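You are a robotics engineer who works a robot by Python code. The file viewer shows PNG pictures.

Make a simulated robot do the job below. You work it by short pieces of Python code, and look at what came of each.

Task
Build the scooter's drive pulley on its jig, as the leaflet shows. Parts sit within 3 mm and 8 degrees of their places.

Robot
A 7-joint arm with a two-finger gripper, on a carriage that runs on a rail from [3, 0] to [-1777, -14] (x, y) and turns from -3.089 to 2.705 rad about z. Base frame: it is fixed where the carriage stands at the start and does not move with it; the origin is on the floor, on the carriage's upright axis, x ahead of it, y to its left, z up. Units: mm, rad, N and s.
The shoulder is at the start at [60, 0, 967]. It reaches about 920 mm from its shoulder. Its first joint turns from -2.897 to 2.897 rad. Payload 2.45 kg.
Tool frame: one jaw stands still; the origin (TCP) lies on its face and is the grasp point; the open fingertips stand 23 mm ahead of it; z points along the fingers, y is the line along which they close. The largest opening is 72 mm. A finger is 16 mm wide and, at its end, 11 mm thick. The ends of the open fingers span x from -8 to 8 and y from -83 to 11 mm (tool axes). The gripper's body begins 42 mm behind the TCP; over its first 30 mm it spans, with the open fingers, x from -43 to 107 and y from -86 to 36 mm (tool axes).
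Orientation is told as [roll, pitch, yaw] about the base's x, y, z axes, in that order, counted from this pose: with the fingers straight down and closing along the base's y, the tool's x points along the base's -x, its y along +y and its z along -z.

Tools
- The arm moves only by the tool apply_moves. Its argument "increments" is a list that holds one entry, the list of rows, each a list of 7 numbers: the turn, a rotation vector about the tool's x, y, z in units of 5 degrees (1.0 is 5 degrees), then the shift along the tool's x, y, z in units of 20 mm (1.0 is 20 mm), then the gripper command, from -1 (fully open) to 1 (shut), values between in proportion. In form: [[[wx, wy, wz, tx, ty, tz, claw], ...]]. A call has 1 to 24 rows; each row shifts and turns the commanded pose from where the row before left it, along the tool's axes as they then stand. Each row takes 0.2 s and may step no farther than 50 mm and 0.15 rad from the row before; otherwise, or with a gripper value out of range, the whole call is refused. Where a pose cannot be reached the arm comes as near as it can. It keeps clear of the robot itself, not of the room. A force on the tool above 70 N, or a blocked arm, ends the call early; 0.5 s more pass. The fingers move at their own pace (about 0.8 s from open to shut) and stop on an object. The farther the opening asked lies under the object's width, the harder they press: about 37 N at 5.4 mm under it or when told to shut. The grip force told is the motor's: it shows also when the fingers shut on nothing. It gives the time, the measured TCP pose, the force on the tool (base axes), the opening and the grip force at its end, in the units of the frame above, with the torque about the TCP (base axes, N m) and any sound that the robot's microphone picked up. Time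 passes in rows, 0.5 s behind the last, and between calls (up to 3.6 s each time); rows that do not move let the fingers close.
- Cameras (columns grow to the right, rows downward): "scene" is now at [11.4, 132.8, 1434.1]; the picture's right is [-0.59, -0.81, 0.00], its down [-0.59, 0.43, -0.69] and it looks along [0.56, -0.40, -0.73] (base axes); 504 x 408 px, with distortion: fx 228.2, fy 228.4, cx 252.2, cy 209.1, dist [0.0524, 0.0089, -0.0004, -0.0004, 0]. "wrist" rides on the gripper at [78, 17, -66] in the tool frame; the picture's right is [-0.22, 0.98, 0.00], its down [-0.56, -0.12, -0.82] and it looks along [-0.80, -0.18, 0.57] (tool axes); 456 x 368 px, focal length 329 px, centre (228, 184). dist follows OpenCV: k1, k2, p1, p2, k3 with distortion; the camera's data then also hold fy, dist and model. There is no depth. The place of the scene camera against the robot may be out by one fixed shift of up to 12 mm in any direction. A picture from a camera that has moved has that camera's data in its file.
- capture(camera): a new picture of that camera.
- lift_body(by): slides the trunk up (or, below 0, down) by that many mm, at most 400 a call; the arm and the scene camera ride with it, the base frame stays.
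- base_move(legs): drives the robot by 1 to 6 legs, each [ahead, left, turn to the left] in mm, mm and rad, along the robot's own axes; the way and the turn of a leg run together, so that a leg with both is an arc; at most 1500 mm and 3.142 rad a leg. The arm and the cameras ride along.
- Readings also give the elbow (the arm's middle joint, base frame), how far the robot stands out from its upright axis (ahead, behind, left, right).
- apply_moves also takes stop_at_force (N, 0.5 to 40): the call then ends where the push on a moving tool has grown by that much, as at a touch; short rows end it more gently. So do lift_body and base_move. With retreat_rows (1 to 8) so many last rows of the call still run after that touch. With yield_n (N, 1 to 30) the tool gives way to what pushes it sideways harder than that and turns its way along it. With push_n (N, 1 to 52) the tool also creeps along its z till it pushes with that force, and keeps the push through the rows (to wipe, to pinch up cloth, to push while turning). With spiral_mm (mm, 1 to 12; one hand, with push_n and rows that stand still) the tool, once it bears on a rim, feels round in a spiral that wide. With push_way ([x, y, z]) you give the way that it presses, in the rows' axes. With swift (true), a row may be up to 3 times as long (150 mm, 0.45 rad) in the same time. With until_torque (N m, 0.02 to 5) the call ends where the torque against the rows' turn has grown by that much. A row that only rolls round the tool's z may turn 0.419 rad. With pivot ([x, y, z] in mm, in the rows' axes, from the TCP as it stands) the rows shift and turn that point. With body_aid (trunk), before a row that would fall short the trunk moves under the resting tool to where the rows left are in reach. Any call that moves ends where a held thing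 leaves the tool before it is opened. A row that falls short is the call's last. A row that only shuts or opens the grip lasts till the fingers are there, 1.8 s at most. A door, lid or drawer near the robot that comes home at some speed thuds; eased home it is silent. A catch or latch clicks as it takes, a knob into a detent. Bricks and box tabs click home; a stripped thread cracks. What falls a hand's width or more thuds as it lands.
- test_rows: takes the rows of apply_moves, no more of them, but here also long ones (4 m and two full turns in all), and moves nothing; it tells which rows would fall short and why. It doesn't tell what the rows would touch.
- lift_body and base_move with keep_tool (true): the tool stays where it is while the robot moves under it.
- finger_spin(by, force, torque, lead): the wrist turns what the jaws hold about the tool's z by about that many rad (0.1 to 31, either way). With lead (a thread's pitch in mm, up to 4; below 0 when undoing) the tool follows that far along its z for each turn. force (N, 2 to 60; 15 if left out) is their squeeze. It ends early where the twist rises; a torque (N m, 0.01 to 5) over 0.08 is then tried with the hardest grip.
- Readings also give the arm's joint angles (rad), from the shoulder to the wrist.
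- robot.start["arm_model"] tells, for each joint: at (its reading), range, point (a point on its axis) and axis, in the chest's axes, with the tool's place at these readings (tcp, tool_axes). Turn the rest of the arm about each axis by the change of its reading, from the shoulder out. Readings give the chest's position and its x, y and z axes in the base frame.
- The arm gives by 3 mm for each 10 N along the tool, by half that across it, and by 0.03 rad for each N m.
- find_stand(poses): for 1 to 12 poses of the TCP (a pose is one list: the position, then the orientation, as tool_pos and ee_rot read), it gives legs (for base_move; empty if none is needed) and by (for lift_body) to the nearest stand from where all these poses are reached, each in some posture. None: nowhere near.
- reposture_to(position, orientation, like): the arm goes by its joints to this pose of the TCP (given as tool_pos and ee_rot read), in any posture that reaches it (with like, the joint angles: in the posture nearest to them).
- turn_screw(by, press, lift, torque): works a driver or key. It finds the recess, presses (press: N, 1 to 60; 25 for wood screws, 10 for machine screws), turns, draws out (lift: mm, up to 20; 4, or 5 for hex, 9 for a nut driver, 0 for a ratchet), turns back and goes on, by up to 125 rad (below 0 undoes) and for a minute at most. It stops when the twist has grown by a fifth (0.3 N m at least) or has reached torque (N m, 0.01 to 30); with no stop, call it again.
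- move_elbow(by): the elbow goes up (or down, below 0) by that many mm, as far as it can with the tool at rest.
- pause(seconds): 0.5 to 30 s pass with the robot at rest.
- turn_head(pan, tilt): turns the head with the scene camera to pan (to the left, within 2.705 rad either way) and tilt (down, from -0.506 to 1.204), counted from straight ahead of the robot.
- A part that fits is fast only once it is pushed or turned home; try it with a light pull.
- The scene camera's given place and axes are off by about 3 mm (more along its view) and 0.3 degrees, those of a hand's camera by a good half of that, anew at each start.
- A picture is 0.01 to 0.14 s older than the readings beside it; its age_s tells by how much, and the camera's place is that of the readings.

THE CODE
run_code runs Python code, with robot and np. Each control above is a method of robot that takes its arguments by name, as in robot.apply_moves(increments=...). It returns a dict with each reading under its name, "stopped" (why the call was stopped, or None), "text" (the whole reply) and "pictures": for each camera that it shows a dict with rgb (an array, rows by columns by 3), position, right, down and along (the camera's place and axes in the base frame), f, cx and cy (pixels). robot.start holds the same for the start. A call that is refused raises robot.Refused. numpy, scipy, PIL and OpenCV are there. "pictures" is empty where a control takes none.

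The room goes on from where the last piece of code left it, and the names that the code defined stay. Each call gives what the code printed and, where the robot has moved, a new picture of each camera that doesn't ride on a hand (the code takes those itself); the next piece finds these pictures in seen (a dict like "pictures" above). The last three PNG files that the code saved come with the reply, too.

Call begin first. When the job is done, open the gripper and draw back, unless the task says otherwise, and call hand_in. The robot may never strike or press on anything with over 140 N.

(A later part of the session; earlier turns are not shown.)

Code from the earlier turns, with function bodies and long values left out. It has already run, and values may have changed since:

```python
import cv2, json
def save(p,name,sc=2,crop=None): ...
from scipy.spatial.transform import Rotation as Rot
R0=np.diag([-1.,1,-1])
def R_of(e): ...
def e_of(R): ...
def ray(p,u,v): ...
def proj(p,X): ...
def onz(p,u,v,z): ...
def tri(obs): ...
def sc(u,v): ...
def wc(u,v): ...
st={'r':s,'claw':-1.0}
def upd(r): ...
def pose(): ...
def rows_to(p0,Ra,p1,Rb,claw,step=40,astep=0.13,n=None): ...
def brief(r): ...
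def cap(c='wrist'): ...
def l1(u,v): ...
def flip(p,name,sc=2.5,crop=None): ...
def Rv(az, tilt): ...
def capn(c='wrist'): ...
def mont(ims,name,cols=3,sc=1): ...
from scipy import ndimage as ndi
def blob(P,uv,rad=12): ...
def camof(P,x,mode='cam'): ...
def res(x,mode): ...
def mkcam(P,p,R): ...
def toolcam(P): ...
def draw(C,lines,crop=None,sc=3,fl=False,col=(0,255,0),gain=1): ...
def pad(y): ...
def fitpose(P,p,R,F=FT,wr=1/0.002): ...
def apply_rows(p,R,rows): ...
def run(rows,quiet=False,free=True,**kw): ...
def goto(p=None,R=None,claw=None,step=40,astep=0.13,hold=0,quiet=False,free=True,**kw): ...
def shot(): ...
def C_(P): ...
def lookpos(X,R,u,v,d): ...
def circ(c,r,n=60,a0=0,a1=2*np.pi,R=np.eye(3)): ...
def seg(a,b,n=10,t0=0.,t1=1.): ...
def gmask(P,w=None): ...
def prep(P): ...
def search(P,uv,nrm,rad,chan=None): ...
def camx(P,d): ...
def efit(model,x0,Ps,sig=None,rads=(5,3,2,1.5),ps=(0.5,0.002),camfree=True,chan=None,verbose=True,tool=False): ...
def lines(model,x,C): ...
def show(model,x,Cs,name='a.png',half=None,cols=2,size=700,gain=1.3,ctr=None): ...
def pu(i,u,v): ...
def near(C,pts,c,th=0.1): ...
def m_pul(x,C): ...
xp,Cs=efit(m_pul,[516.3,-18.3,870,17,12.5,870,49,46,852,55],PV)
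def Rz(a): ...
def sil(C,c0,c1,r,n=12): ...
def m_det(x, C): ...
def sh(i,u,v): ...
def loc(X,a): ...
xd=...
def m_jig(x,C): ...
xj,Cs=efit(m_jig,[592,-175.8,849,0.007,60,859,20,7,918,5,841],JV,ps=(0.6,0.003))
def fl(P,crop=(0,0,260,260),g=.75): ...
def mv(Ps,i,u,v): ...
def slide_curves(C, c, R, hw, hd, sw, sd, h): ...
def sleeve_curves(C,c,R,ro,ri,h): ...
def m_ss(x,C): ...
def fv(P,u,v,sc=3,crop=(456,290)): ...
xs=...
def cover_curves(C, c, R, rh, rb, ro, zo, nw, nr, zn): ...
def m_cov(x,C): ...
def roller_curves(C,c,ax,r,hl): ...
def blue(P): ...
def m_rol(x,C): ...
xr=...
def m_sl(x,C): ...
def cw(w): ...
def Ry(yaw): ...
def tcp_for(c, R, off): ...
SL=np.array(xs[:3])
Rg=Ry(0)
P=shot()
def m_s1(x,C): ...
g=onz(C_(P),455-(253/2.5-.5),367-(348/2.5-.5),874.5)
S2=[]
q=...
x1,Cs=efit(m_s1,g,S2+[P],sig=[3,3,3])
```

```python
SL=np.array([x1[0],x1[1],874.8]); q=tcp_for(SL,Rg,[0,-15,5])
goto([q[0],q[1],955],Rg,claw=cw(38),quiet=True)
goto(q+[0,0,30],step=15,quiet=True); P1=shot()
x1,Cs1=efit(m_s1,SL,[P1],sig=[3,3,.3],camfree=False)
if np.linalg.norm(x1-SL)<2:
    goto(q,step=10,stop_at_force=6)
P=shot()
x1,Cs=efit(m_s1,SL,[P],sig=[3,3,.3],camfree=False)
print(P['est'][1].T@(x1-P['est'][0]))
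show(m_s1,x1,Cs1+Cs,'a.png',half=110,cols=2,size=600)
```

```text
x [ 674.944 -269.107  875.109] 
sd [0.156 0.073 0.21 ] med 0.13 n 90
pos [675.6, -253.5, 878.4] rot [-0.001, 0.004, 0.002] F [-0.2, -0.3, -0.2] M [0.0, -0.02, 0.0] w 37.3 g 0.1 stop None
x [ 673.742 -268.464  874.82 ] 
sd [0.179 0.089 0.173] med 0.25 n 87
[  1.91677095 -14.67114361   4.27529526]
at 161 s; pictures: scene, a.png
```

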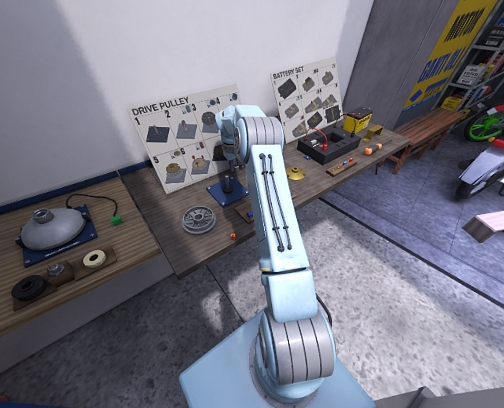

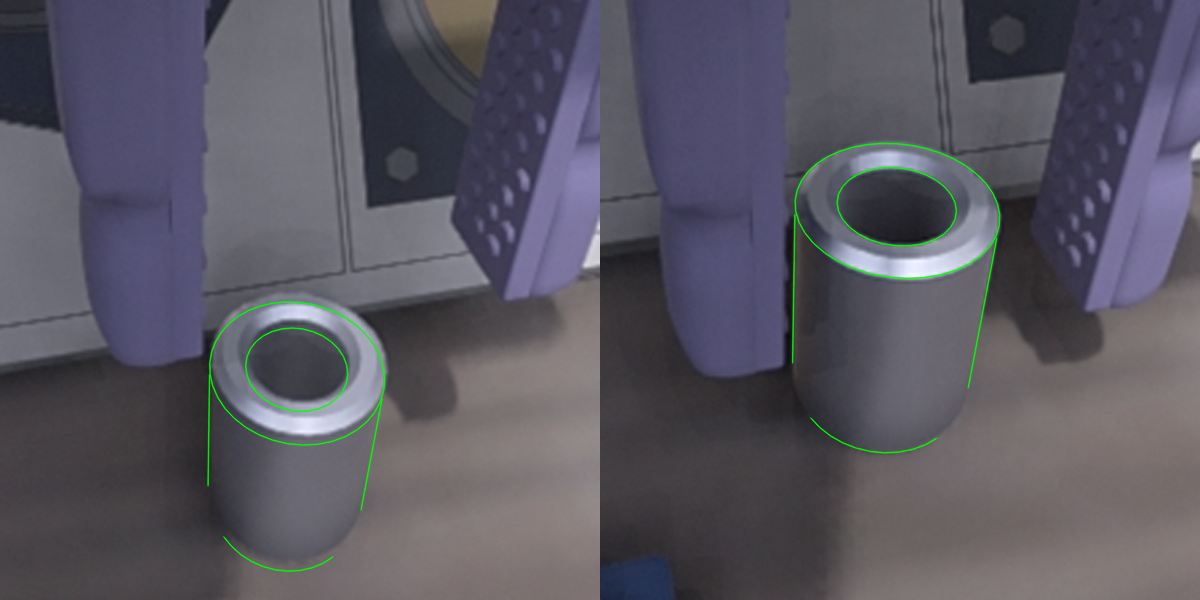

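```python
goto(st['cmd'][0]+[-1.2,-2.2,0],quiet=True)
def grip(c,n=2):
    st['claw']=c; return run([[0,0,0,0,0,0,c]]*n)
grip(cw(27),1); grip(1,3)
goto(st['cmd'][0]+[0,0,15],step=5); goto([660,-245,965],step=20)
H=shot()
def m_h(x,C): return sleeve_curves(C,np.array(x[:3]),Rot.from_rotvec([x[3],x[4],0]).as_matrix()@np.diag([1,-1,-1.]),*xs[3:6])
xh,Cs=efit(m_h,[0.5,-12,4.5,0,0],[H],sig=[2,1,2,.02,.02],tool=True)
show(m_h,xh,Cs,'a.png',half=90,cols=1,size=800)
```

```text
pos [675.0, -255.7, 879.7] rot [-0.001, 0.004, 0.002] F [-0.1, -0.1, -0.2] M [-0.05, 0.03, -0.02] w 26.4 g 0.1 stop None
pos [674.9, -255.8, 879.8] rot [-0.001, 0.004, 0.002] F [-0.6, -1.4, 0.9] M [-0.03, -0.01, 0.01] w 22.9 g 37.0 stop None
pos [674.7, -256.4, 893.7] rot [-0.001, 0.004, 0.002] F [0.2, 0.3, -1.3] M [0.01, -0.01, -0.03] w 22.9 g 36.9 stop None
pos [659.7, -243.1, 964.7] rot [-0.001, 0.002, 0.002] F [-0.6, 0.1, -0.7] M [0.03, 0.02, 0.0] w 22.9 g 37.0 stop None
x [-4.0000e-03 -1.1511e+01  4.8180e+00  4.0000e-03 -1.0000e-02] 
sd [0.228 0.101 0.233 0.004 0.004] med 0.18 n 65
at 165 s; pictures: scene, a.png
```

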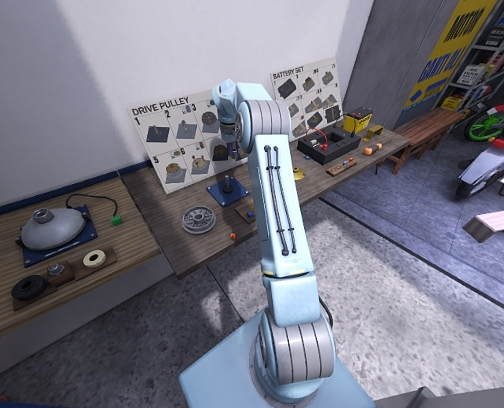

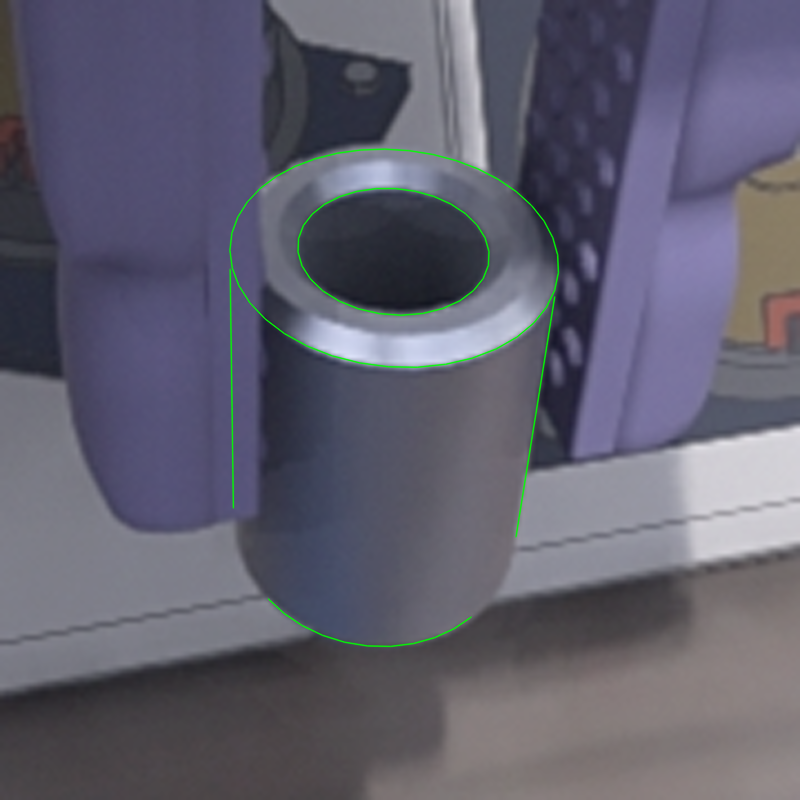

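```python
JC=np.array([xj[0],xj[1]]); ZT=xj[8]
offS=np.array([0,-11.5,38.8])
q=tcp_for([*JC,ZT+5],Rg,offS); goto([q[0],q[1],975],quiet=True); goto(q,step=8)
P=shot(); prep(P)
def addmask(P,pts,grow=3):
    prep(P); m=np.zeros((368,456),np.uint8)
    cv2.fillConvexPoly(m,cv2.convexHull(np.round(proj(toolcam(P),pts)).astype(np.int32)),1)
    P['mask']|=ndi.binary_dilation(m>0,iterations=grow)
addmask(P,np.r_[circ([0,-11.5,4.8],12),circ([0,-11.5,38.8],12)],2)
def m_j0(x,C): return m_jig(xj,C)
_,Cs=efit(m_j0,[0],[P],sig=[1],ps=(1,0.002)); print(efit.d.round(3))
p,R=P['est']; d=efit.d[0]; pv=p+d[:3]; Rvv=Rot.from_rotvec(d[3:]).as_matrix()@R
print('sleeve bottom minus shaft',pv+Rvv@offS-[*JC,ZT])
show(m_j0,[0],Cs,'a.png',half=110,cols=1,size=900)
```

```text
pos [593.4, -165.5, 963.3] rot [-0.001, 0.002, 0.004] F [0.6, 0.9, -0.3] M [0.04, 0.0, -0.03] w 22.9 g 36.9 stop None
x [0.] 
sd [1.] med 0.19 n 65
[[ 0.702 -0.155  0.212 -0.    -0.    -0.   ]]
sleeve bottom minus shaft [ 1.39918644 -0.87001308  5.7089085 ]
at 168 s; pictures: scene, a.png
```

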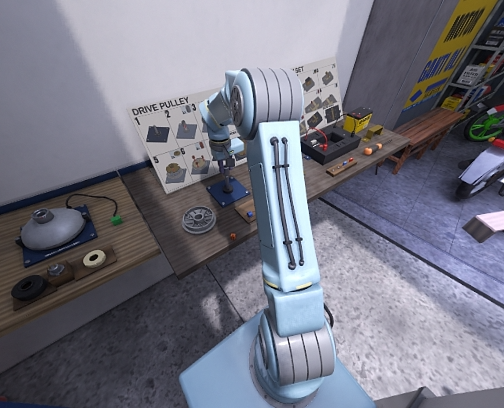

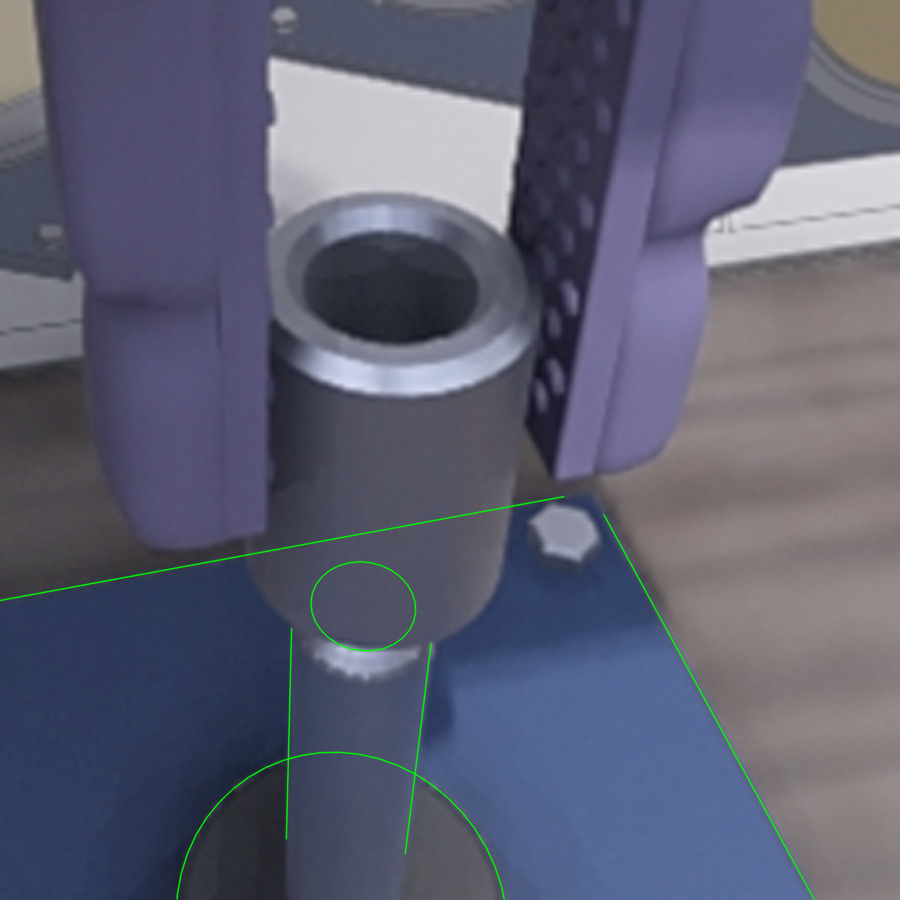

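```python
goto(st['cmd'][0]+[-1.3,0.8,-2],quiet=True)
r=goto(st['cmd'][0]+[0,0,-14],step=2,stop_at_force=8,free=False)
print(st['cmd'][0])
```

```text
pos [590.9, -164.7, 946.2] rot [0.001, 0.004, 0.002] F [1.2, 0.2, -1.1] M [0.03, -0.04, 0.01] w 22.9 g 37.0 stop None
[ 590.61945868 -163.86035622  946.62164517]
at 170 s; pictures: scene
```

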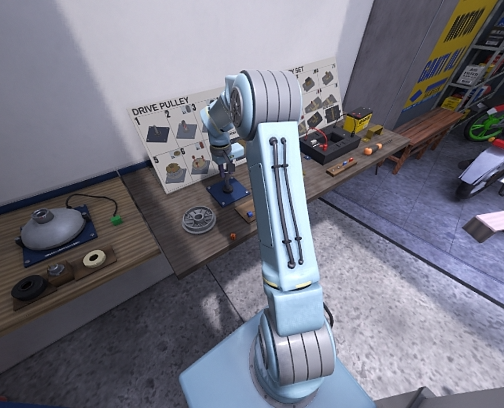

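```python
c=st['cmd'][0]
r=goto([c[0],c[1],904],step=4,stop_at_force=8,free=False)
if not r['stopped']:
    r=goto([c[0],c[1],896],step=0.8,stop_at_force=4,free=False)
print(r['text'])
P=shot(); save(P['rgb'][::-1,::-1],'a.png',2)
```

```text
pos [591.3, -163.4, 904.1] rot [0.001, 0.004, 0.002] F [-3.6, 1.3, -0.8] M [-0.01, 0.05, -0.04] w 22.9 g 37.0 stop None
pos [590.9, -163.4, 900.3] rot [-0.001, 0.004, 0.004] F [-0.8, 0.5, 0.5] M [0.02, -0.02, -0.01] w 22.9 g 36.4 stop stopped in row 9: the force on the tool changed by as much as was asked; the commanded pose now lies on the row's line, as far along as the tool got
clock: 174.8
tool_pos: [590.9, -163.4, 900.3]
ee_rot: [-0.001, 0.004, 0.004]
wrist_force: [-0.8, 0.5, 0.5]
moment: [0.02, -0.02, -0.01]
gripper_width: 22.9
grasp_force: 36.4
joint angles: [0.431, 0.682, 0.202, 1.595, -0.442, 1.033, -0.449]
elbow: [322.5, -110.4, 1256.9]
joints allow a turn about the tool's z of: [5.411, -2.967]
trunk travel left (down, up): [-450.0, 140.0]
robot x, y, heading: [-2.2, -1.7, -0.001]
stands out: [651.0, 1988.0, 218.0, 242.0]
chest position: [-0.5, -0.1, 966.4]
chest axes: [[1.0, 0.0, 0.0], [0.0, 1.0, 0.0], [0.0, 0.0, 1.0]]
head pan, tilt: [-0.627, 0.813]
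stopped in row 9: the force on the tool changed by as much as was asked; the commanded pose now lies on the row's line, as far along as the tool got
at 175 s; pictures: scene, a.png
```

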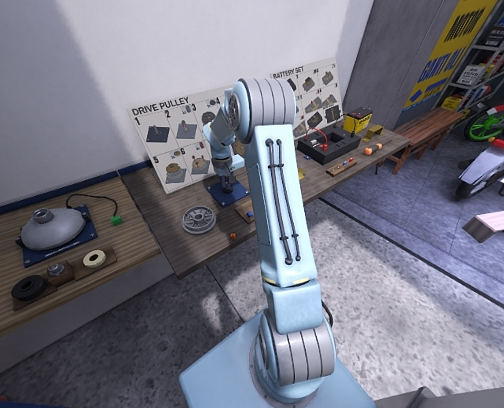

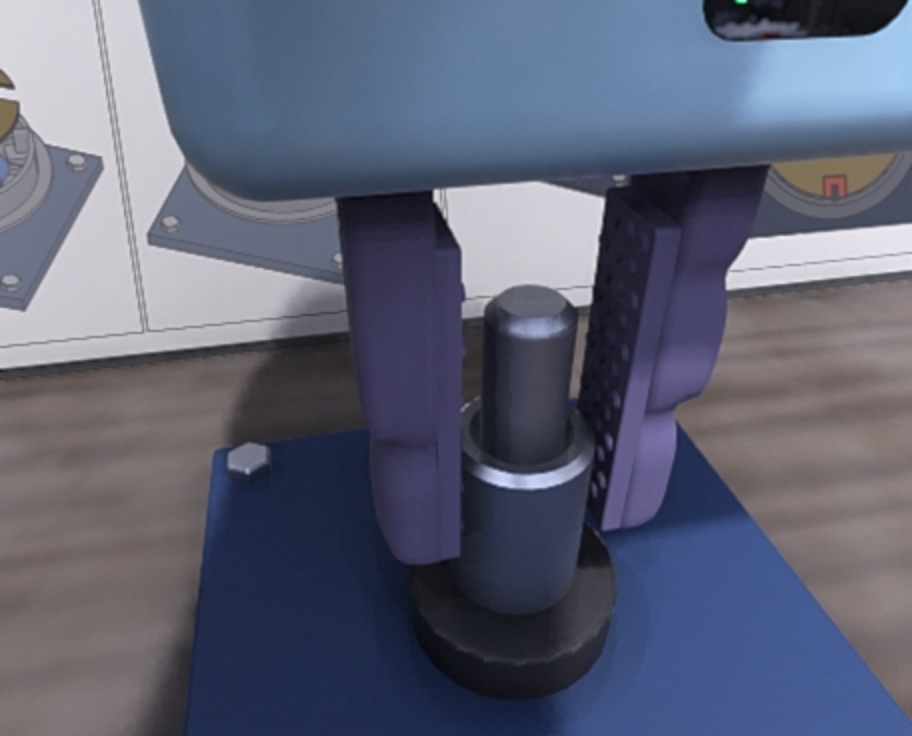

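```python
def run(rows,quiet=False,free=True,**kw):
    r=upd(robot.apply_moves(increments=[rows],**kw))
    p0=st['cmd'][0]; p,R=apply_rows(*st['cmd'],rows); pm,Rm=pose()
    moved=any(np.abs(np.array(rows)[:,:6]).ravel()>0)
    dv=Rot.from_matrix(Rm@R.T).as_rotvec()
    if r['stopped'] and "on the row's line" in r['stopped'] and np.linalg.norm(p-p0)>0 and np.linalg.norm(dv)<0.015:
        u=(p-p0)/np.linalg.norm(p-p0); st['cmd']=(p0+u*((pm-p0)@u),R); st['n']=3
    elif r['stopped'] or kw.get('push_n') or kw.get('yield_n') or (free and np.linalg.norm(pm-p)>6):
        if not r['stopped']: print('resync',(pm-p).round(1))
        st['cmd']=(pm,R) if np.linalg.norm(dv)<0.012 and not kw.get('yield_n') else (pm,Rm)
        st['n']=1
    elif free and moved:
        st['n']=min(st['n']+1,6); k=1/st['n']
        st['cmd']=(p+k*(pm-p),Rot.from_rotvec(dv/6).as_matrix()@R)
    else: st['cmd']=(p,R)
    if not quiet or r['stopped']: brief(r)
    for l in r['text'].split('\n'):
        if any(w in l.lower() for w in('sound','hear','thud','click','micro')): print('>>',l)
    return r
def by(d,**k): return goto(st['cmd'][0]+np.array(d,float),**k)
def byT(d,**k): return goto(st['cmd'][0]+st['cmd'][1]@np.array(d,float),**k)
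grip(cw(34),2); byT([0,3,0],quiet=True); by([0,0,70],step=15,stop_at_force=None) if False else by([0,0,70],step=15)
HUB=np.array(xp[:3]); aP=xd[3]; Rp=Ry(np.radians(-20.2))
q=tcp_for(HUB,Rp,[0,-20,15])
goto([q[0],q[1],970],Rp,claw=cw(44),quiet=True); goto(q+[0,0,30],step=15)
P1=shot()
def pul_curves(C,c,R,det=True):
    cx,cy,zh,rho,rhi,zr,rro,rri,zf,rf=xp; W=lambda p:p@R.T+c
    f=W(circ([0,0,zf-zh],rf,90))
    L=[W(circ([0,0,0],rho)),W(circ([0,0,0],rhi)),W(circ([0,0,zr-zh],rro,120)),W(circ([0,0,zr-zh],rri,120))]
    if det:
        Cl=dict(position=R.T@(C['position']-c))
        for l in m_det([0,0,0,0,*xd[4:]],Cl): L.append((W(l[0]),l[1]) if isinstance(l,tuple) else W(l))
    return L
def m_p1(x,C): return pul_curves(C,np.array(x[:3]),Rz(x[3]))
x1,Cs=efit(m_p1,[*HUB,aP],[P1],sig=[3,3,.5,.05],camfree=False); print(x1[:3]-HUB,np.degrees(x1[3]))
show(m_p1,x1,Cs,'a.png',half=150,cols=1,size=900)
```

```text
pos [590.9, -163.2, 900.3] rot [-0.001, 0.004, 0.004] F [-0.2, 1.2, -0.5] M [0.0, 0.01, 0.03] w 33.7 g 0.2 stop None
pos [591.8, -161.5, 969.3] rot [-0.001, 0.002, 0.002] F [0.1, 0.3, 0.0] M [0.0, -0.01, 0.01] w 33.7 g 0.0 stop None
pos [524.0, 1.1, 914.5] rot [-0.002, -0.002, -0.349] F [-0.3, -0.2, 0.0] M [0.03, 0.02, -0.01] w 43.6 g 0.1 stop None
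x [515.467 -17.65  870.112  -1.401] 
sd [0.04  0.04  0.061 0.001] med 0.22 n 400
[-1.13777636 -0.04681422  0.00286137] -80.29080212430001
at 181 s; pictures: scene, a.png
```

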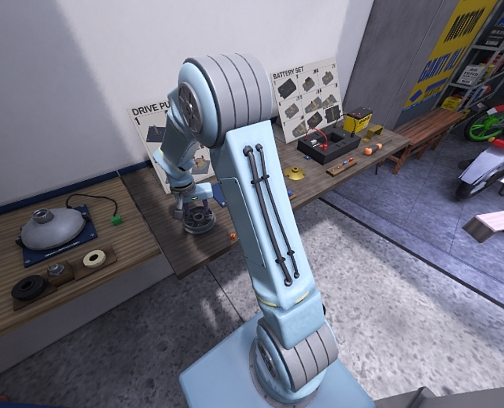

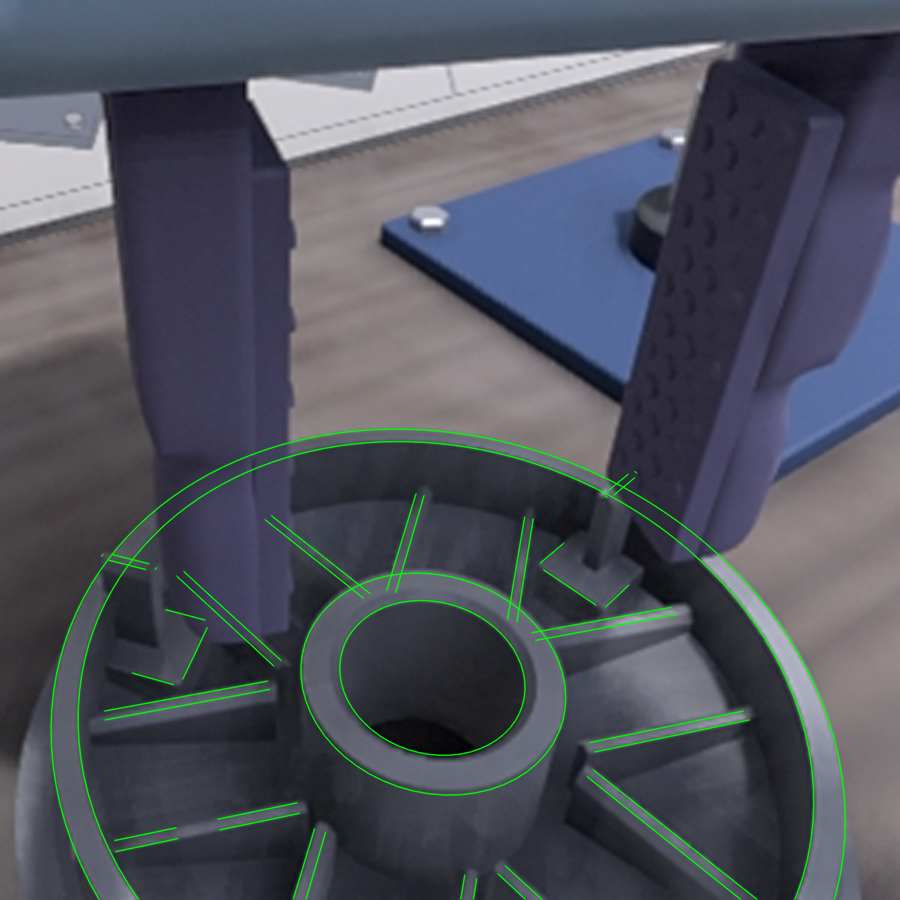

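```python
def inT(P,X): p,R=P['est']; return R.T@(np.array(X)-p)
o=inT(P1,x1[:3]); print(o)
byT(o-[0,-20,17],step=8,stop_at_force=6)
P=shot(); x2,Cs=efit(m_p1,x1,[P],sig=[3,3,1,.05],camfree=False); o=inT(P,x2[:3]); print(o)
byT(o-[0,-17.6,15],step=1.5,stop_at_force=6,free=False)
P=shot(); x2,Cs=efit(m_p1,x2,[P],sig=[3,3,1,.05],camfree=False); o=inT(P,x2[:3]); print(o)
show(m_p1,x2,Cs,'a.png',half=170,cols=1,size=900)
```

```text
[  1.43135637 -20.48910427  44.90486748]
pos [522.0, 3.2, 886.4] rot [-0.002, -0.002, -0.349] F [-0.3, 0.5, -0.5] M [0.02, -0.02, 0.0] w 43.6 g 0.1 stop None
x [515.244 -16.929 869.039  -1.4  ] 
sd [0.028 0.03  0.043 0.001] med 0.25 n 390
[ -0.14989656 -20.43899119  17.72295771]
pos [520.0, -0.4, 884.8] rot [-0.002, -0.002, -0.349] F [0.8, -0.4, 0.3] M [0.0, 0.0, 0.01] w 43.6 g 0.1 stop None
x [515.214 -17.407 869.966  -1.4  ] 
sd [0.027 0.027 0.04  0.001] med 0.24 n 388
[ -0.29878259 -17.37523282  14.58205231]
at 185 s; pictures: scene, a.png
```

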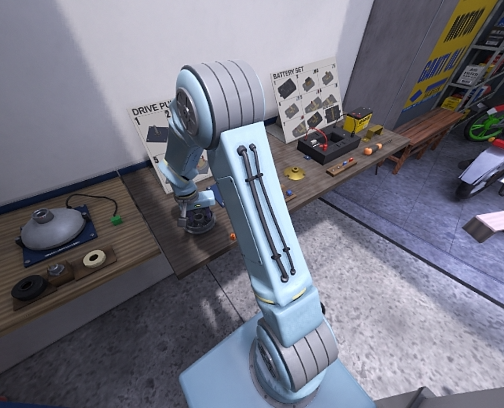

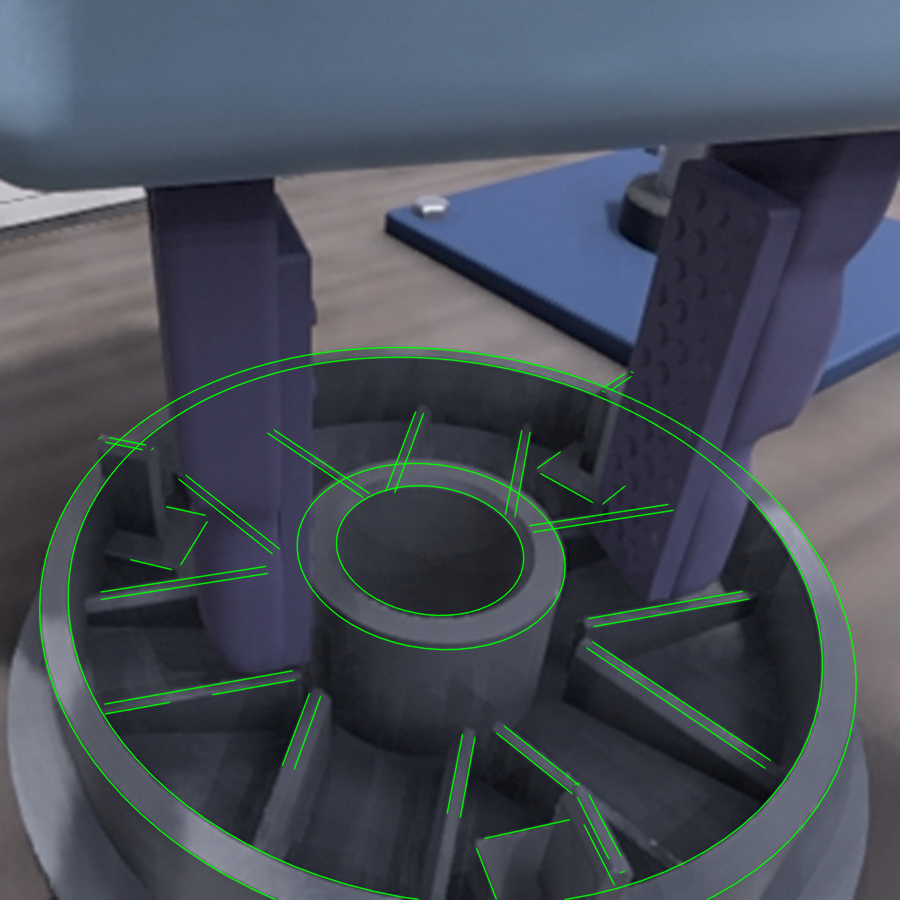

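```python
grip(cw(37),1); grip(1,3)
by([0,0,10],step=3); by([0,0,80],step=15)
H=shot(); print(st['r']['mean force'])
Fz=np.diag([1,-1,-1.])
def held(x): return np.array(x[:3]),Rot.from_rotvec([x[4],x[5],0]).as_matrix()@R0@Rz(x[3])   # x[3]: yaw in the world when the tool's yaw is 0
def m_ph(x,C): return pul_curves(C,*held(x))
xh,Cs=efit(m_ph,[*o,aP+np.radians(20.2),0,0],[H],sig=[2,2,2,.05,.05,.05],tool=True); print(np.degrees(xh[3:]))
show(m_ph,xh,Cs,'a.png',half=170,cols=1,size=900)
```

```text
pos [520.5, -0.7, 884.8] rot [-0.002, -0.002, -0.349] F [0.0, 0.4, 0.6] M [0.0, -0.01, 0.03] w 36.7 g 0.6 stop None
pos [520.4, -0.8, 884.8] rot [-0.001, -0.002, -0.349] F [0.4, -0.3, 0.5] M [0.05, 0.02, -0.01] w 33.4 g 36.9 stop None
pos [521.1, -0.8, 893.6] rot [-0.001, -0.002, -0.349] F [0.2, -0.7, -1.8] M [0.04, 0.04, 0.0] w 33.4 g 37.4 stop None
pos [520.4, 1.3, 974.8] rot [-0.001, -0.002, -0.349] F [-1.1, -0.8, -2.6] M [0.05, 0.03, -0.01] w 33.4 g 37.3 stop None
[-0.1, -0.28, -2.87]
x [-3.5200e-01 -1.7121e+01  1.4713e+01 -1.0490e+00 -2.0000e-03 -0.0000e+00] 
sd [0.035 0.027 0.046 0.001 0.001 0.001] med 0.26 n 355
[-6.01237458e+01 -9.16284771e-02 -1.82560690e-02]
at 190 s; pictures: scene, a.png
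```

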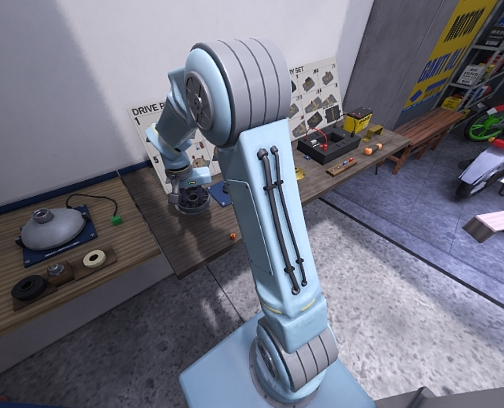

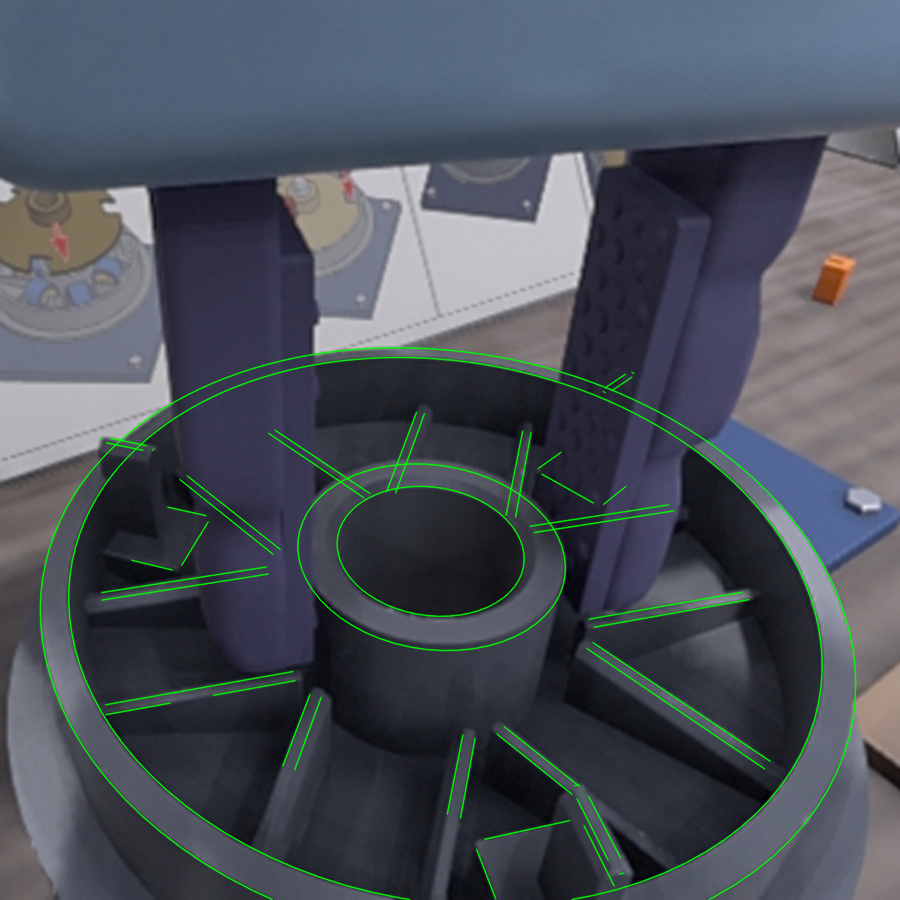

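```python
offP=np.array(xh[:3]); Rq=Ry(0.008); AX=np.array([590.9,-175.5])
q=tcp_for([*AX,860.6+29],Rq,offP); print(q)
goto([q[0],q[1],978],Rq,step=25,astep=0.08)
r=goto([q[0],q[1],q[2]+34+2.5],step=5,stop_at_force=5)
P=shot()
def m_top(x,C):
    L=[circ(x[:3],xj[9],30)]
    return L
print(inT(P,[*AX,ZT]))
def m_tt(x,C): return [circ(x[:3],xj[9],30)]+[circ(offP,xp[4],40)]*0
xt,Cs=efit(m_tt,[offP[0],offP[1],inT(P,[*AX,ZT])[2]],[P],sig=[2,2,.4],tool=True); print(xt-offP)
show(lambda x,C:m_tt(x,C)+[circ(offP,xp[4],40)],xt,Cs,'a.png',half=80,cols=1,size=900)
```

```text
[ 590.41112619 -158.38279788  904.31268361]
pos [586.8, -157.4, 975.2] rot [0.001, -0.008, 0.003] F [-0.9, 0.0, -2.5] M [0.04, 0.02, 0.01] w 33.4 g 36.9 stop None
pos [589.9, -159.3, 941.6] rot [0.001, -0.008, 0.001] F [0.8, -0.8, -3.1] M [0.03, -0.01, 0.05] w 33.4 g 36.8 stop None
[ -0.46036836 -16.49891962  22.54683082]
x [ -0.876 -16.557  22.795] 
sd [0.342 0.158 0.368] med 0.3 n 29
[-0.52375032  0.56309794  8.08259079]
at 194 s; pictures: scene, a.png
```

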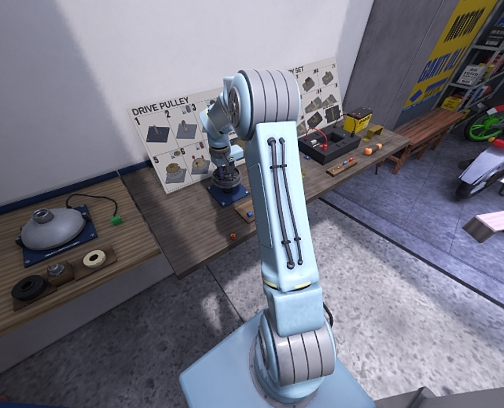

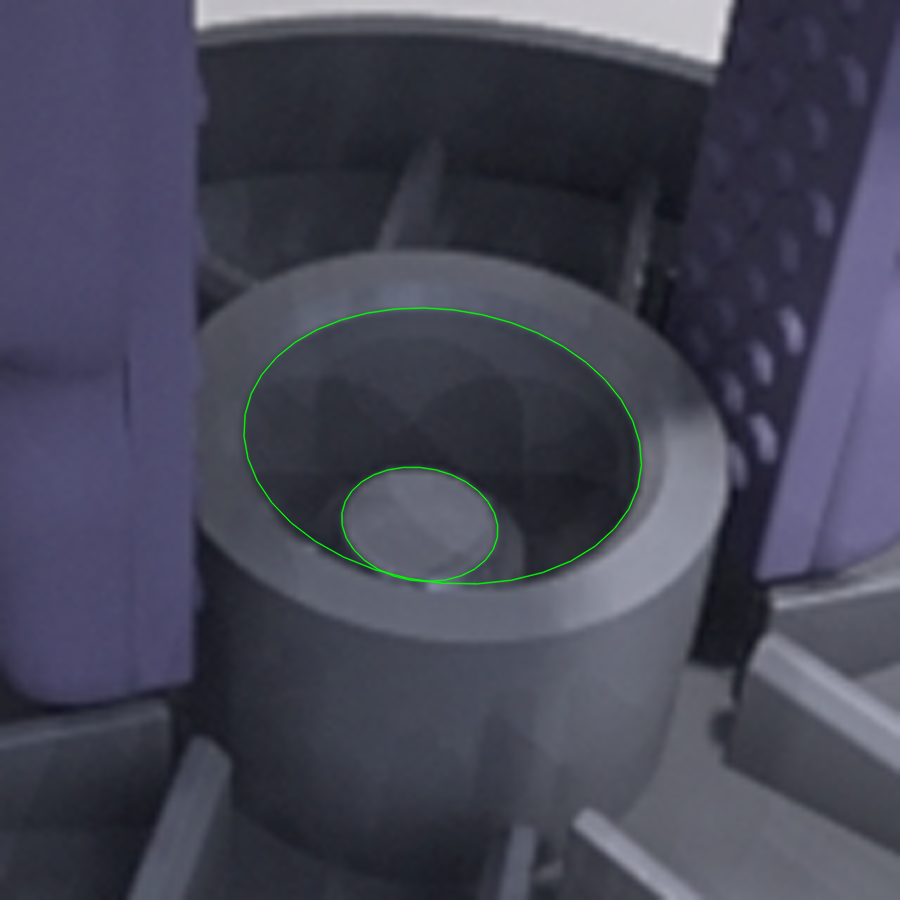

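```python
def level(Rw,k=0.8):
    # shift the commanded-pose belief so that it agrees with the measured orientation
    pm,Rm=pose(); pc,Rc=st['cmd']; dv=Rot.from_matrix(Rm@Rc.T).as_rotvec()
    st['cmd']=(pc,Rot.from_rotvec(dv*k).as_matrix()@Rc)
level(Rq)
pc,Rc=st['cmd']; X=pc+Rc@np.array([xt[0],xt[1],xt[2]])
q2=X-Rq@np.array([offP[0],offP[1],xt[2]])
goto(q2,Rq,free=False)
r=by([0,0,-12],step=1.5,stop_at_force=6,free=False)
```

```text
pos [591.1, -157.4, 941.3] rot [0.004, 0.006, 0.01] F [0.0, -0.6, -2.8] M [0.06, 0.01, 0.05] w 33.4 g 36.2 stop None
pos [591.0, -158.5, 927.5] rot [0.002, 0.004, 0.01] F [1.4, -1.6, -1.7] M [0.0, -0.05, 0.03] w 33.4 g 36.7 stop None
at 197 s; pictures: scene
```

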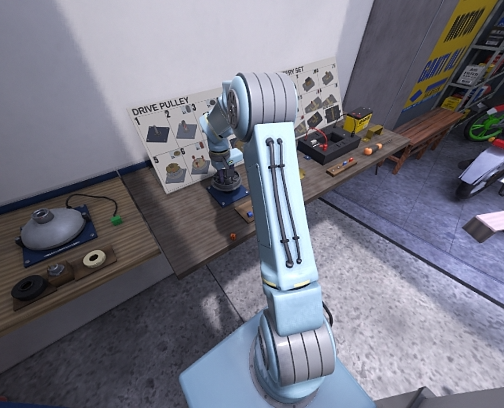

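```python
c=st['cmd'][0]
r=goto([c[0],c[1],909],step=3,stop_at_force=7,free=False)
if not r['stopped']:
    r=goto([c[0],c[1],900],step=0.8,stop_at_force=6,free=False)
P=shot(); print(st['r']['mean force']); save(P['rgb'][::-1,::-1],'a.png',2)
```

```text
pos [590.7, -157.3, 910.3] rot [0.004, 0.006, 0.01] F [1.1, -0.7, -3.7] M [0.07, -0.02, 0.0] w 33.4 g 36.7 stop None
pos [590.2, -158.5, 903.7] rot [0.002, 0.004, 0.01] F [0.5, -0.3, -2.4] M [0.01, -0.01, 0.02] w 33.4 g 37.0 stop stopped in row 10: the force on the tool changed by as much as was asked; the commanded pose now lies on the row's line, as far along as the tool got
[-0.16, -0.41, -2.57]
at 202 s; pictures: scene, a.png
```

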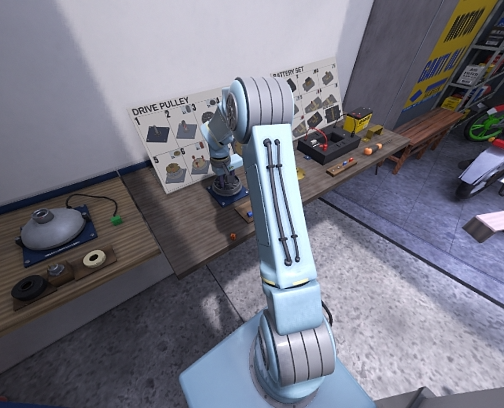

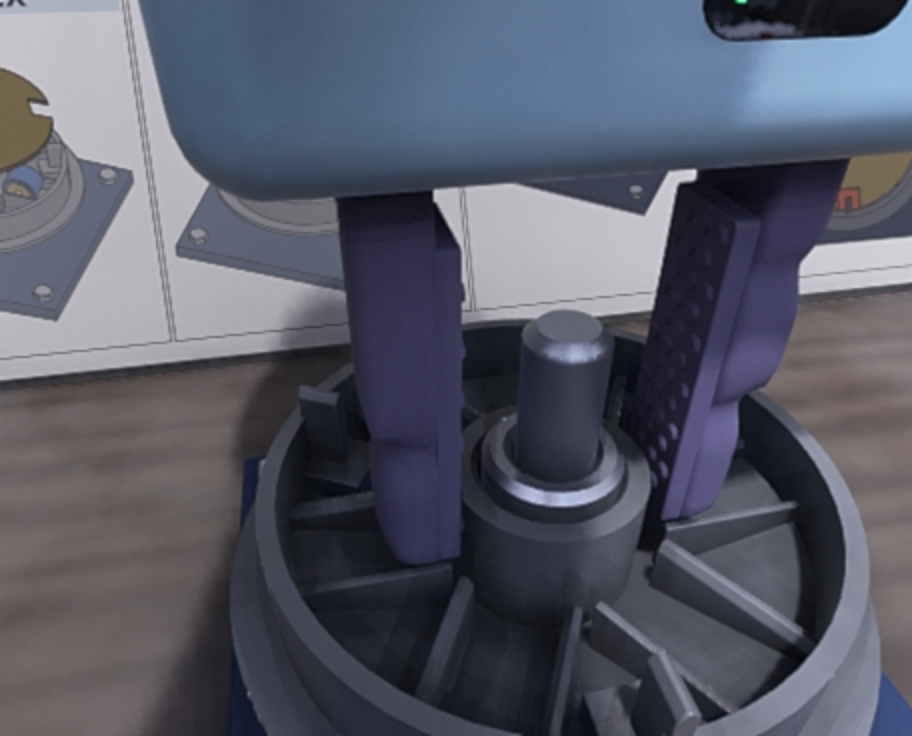

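```python
by([0,0,-0.8],free=False)
grip(cw(42),2); byT([0,2.5,0.0],quiet=True); by([0,0,70],step=12)
def views(X,L,zmin=960,claw=-1):
    out=[]
    for az,tilt,u,v,d in L:
        R=Rv(az,tilt); q=lookpos(X,R,u,v,d); q[2]=max(q[2],zmin)
        goto(q,R,claw=claw,quiet=True); out.append(shot())
    return out
PJ=views([591,-176,885],[(0,0.6,135,115,200),(0.7,0.2,135,110,200),(-0.7,0.2,135,110,200)],zmin=975)
xP,Cs=efit(m_p1,[591.5,-175.8,889.6,np.radians(-59.6)],PJ,sig=[3,3,3,.1]); print(np.degrees(xP[3]))
show(m_p1,xP,Cs,'a.png',half=120,cols=2,size=700)
```

```text
pos [590.4, -158.5, 903.7] rot [0.0, 0.003, 0.01] F [-1.7, 0.2, -0.9] M [0.01, 0.02, -0.05] w 33.4 g 37.0 stop None
pos [590.5, -157.4, 903.7] rot [0.0, 0.003, 0.01] F [0.4, -1.1, -1.1] M [-0.02, -0.01, 0.02] w 41.3 g 0.0 stop None
pos [590.1, -154.7, 975.2] rot [0.0, 0.0, 0.011] F [0.5, 0.7, -0.4] M [0.01, -0.02, 0.03] w 41.3 g 0.1 stop None
x [ 592.12  -175.564  890.307   -1.041] 
sd [0.305 0.3   0.306 0.001] med 0.16 n 1733
-59.66339587572075
at 212 s; pictures: scene, a.png
```

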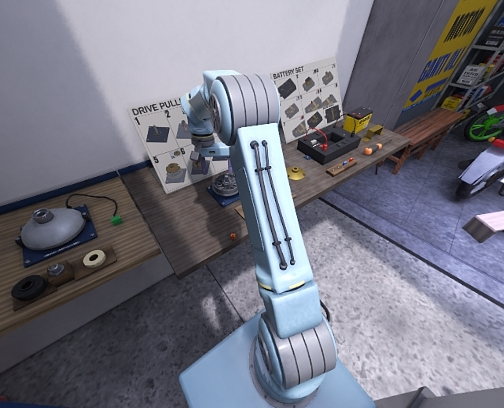

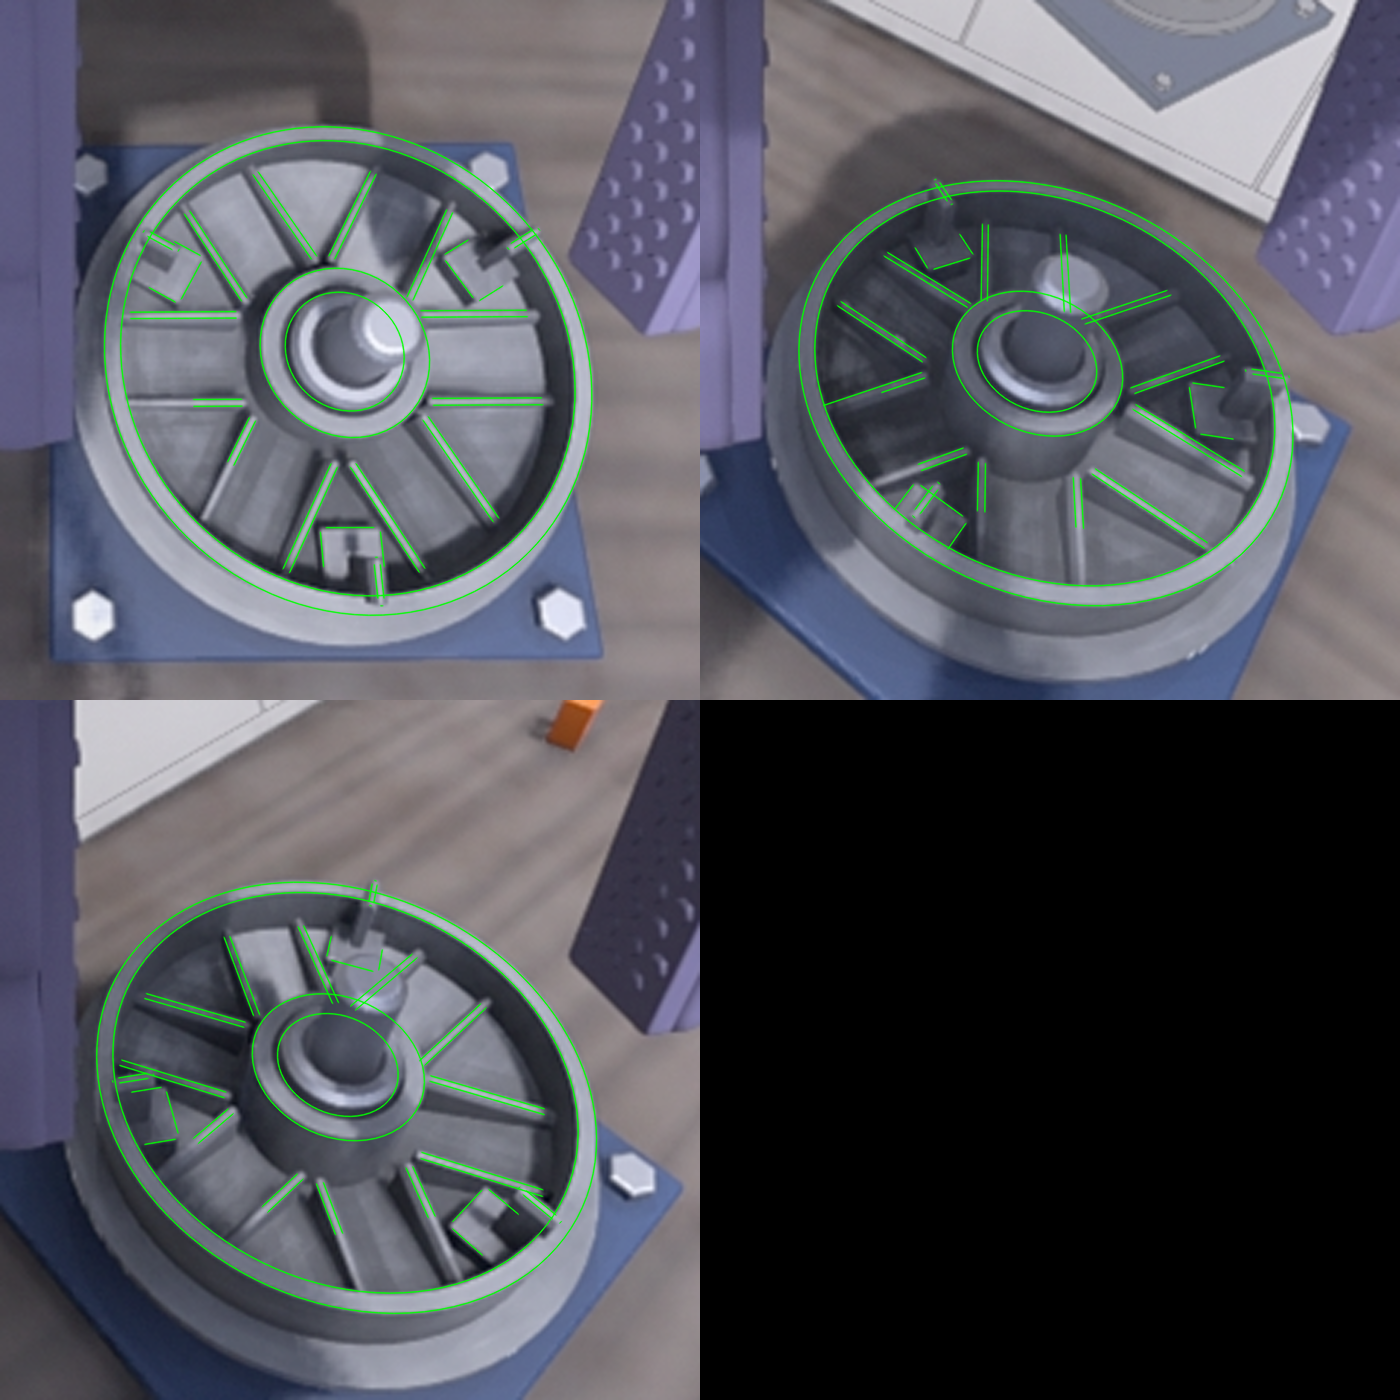

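```python
def m_fl(x,C):
    c=offP; Rr=R0
    a=circ([0,0,x[0]],17.2,60)@Rr.T+c; b=circ([0,0,x[1]],45.8,120)@Rr.T+c
    return [(a,a[:,0]>c[0]+6),(b,b[:,0]<c[0]-15)]
xf,Cs=efit(m_fl,[-19.5,-12],[H],tool=True,rads=(6,4,3,2))
show(m_fl,xf,Cs,'a.png',half=150,cols=1,size=900,gain=1.8)
```

```text
x [-20.596 -12.753] 
sd [0.138 0.09 ] med 0.11 n 38
at 212 s; pictures: a.png
```

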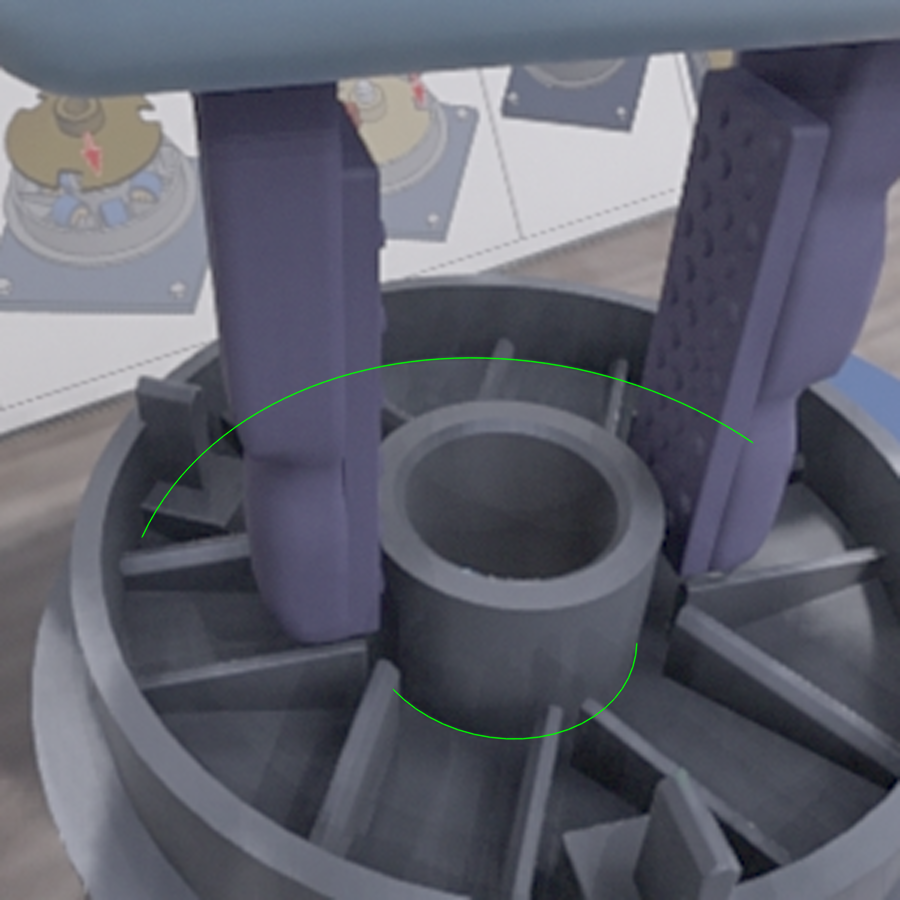

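```python
RR,RH=xr[1],xr[2]
ROL=[np.array([xr[3+3*k],xr[4+3*k],xr[0]]) for k in range(6)]
def m_r1(x,C): return roller_curves(C,x[:3],[0,1,0],RR,RH)
def bluecount(P,X):
    u,v=np.round(proj(C_(P),X)[0]).astype(int); w=P['rgb'][v-8:v+9,u-8:u+9].astype(float)
    return float(((w[...,2]>1.45*w[...,0])).mean())
def roller_approach(k,ox):
    X=ROL[k]; R=Ry(0.005); want=np.array([ox,-9.5,26.5])
    q=tcp_for(X-[1,0,0],R,want)
    c=st['cmd'][0]
    if c[2]<960 and np.linalg.norm(c[:2]-q[:2])>60: goto([c[0],c[1],965],quiet=True)
    goto([q[0],q[1],965],R,claw=cw(21),quiet=True); goto(q+[0,0,14],step=20,quiet=True)
    P1=shot(); x1,Cs1=efit(m_r1,X-[1,0,0],[P1],sig=[3,3,.4],camfree=False,chan=blue,rads=(8,5,3,2))
    o=inT(P1,x1); b=bluecount(P1,x1); print('above',o.round(2),b)
    if b<0.6 or np.linalg.norm(x1-X)>4: show(m_r1,x1,Cs1,'a.png',half=150,cols=1,size=800); raise Exception('roller not where expected')
    byT(o-want,step=5,stop_at_force=5,quiet=True)
    P=shot(); x2,Cs=efit(m_r1,X-[1,0,0],[P],sig=[3,3,.4],camfree=False,chan=blue,rads=(8,5,3,2)); o=inT(P,x2); print('at',o.round(2))
    show(m_r1,x2,Cs,'a.png',half=70,cols=1,size=600)
    return o
o=roller_approach(0,4.5)
```

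```text
x [ 435.298 -167.807  859.298] 
sd [0.241 0.107 0.329] med 0.59 n 47
above [  4.15 -11.35  41.03] 1.0
x [ 433.805 -166.815  859.158] 
sd [0.245 0.116 0.308] med 0.34 n 37
at [ 5.7  -8.32 26.84]
at 217 s; pictures: scene, a.png
```

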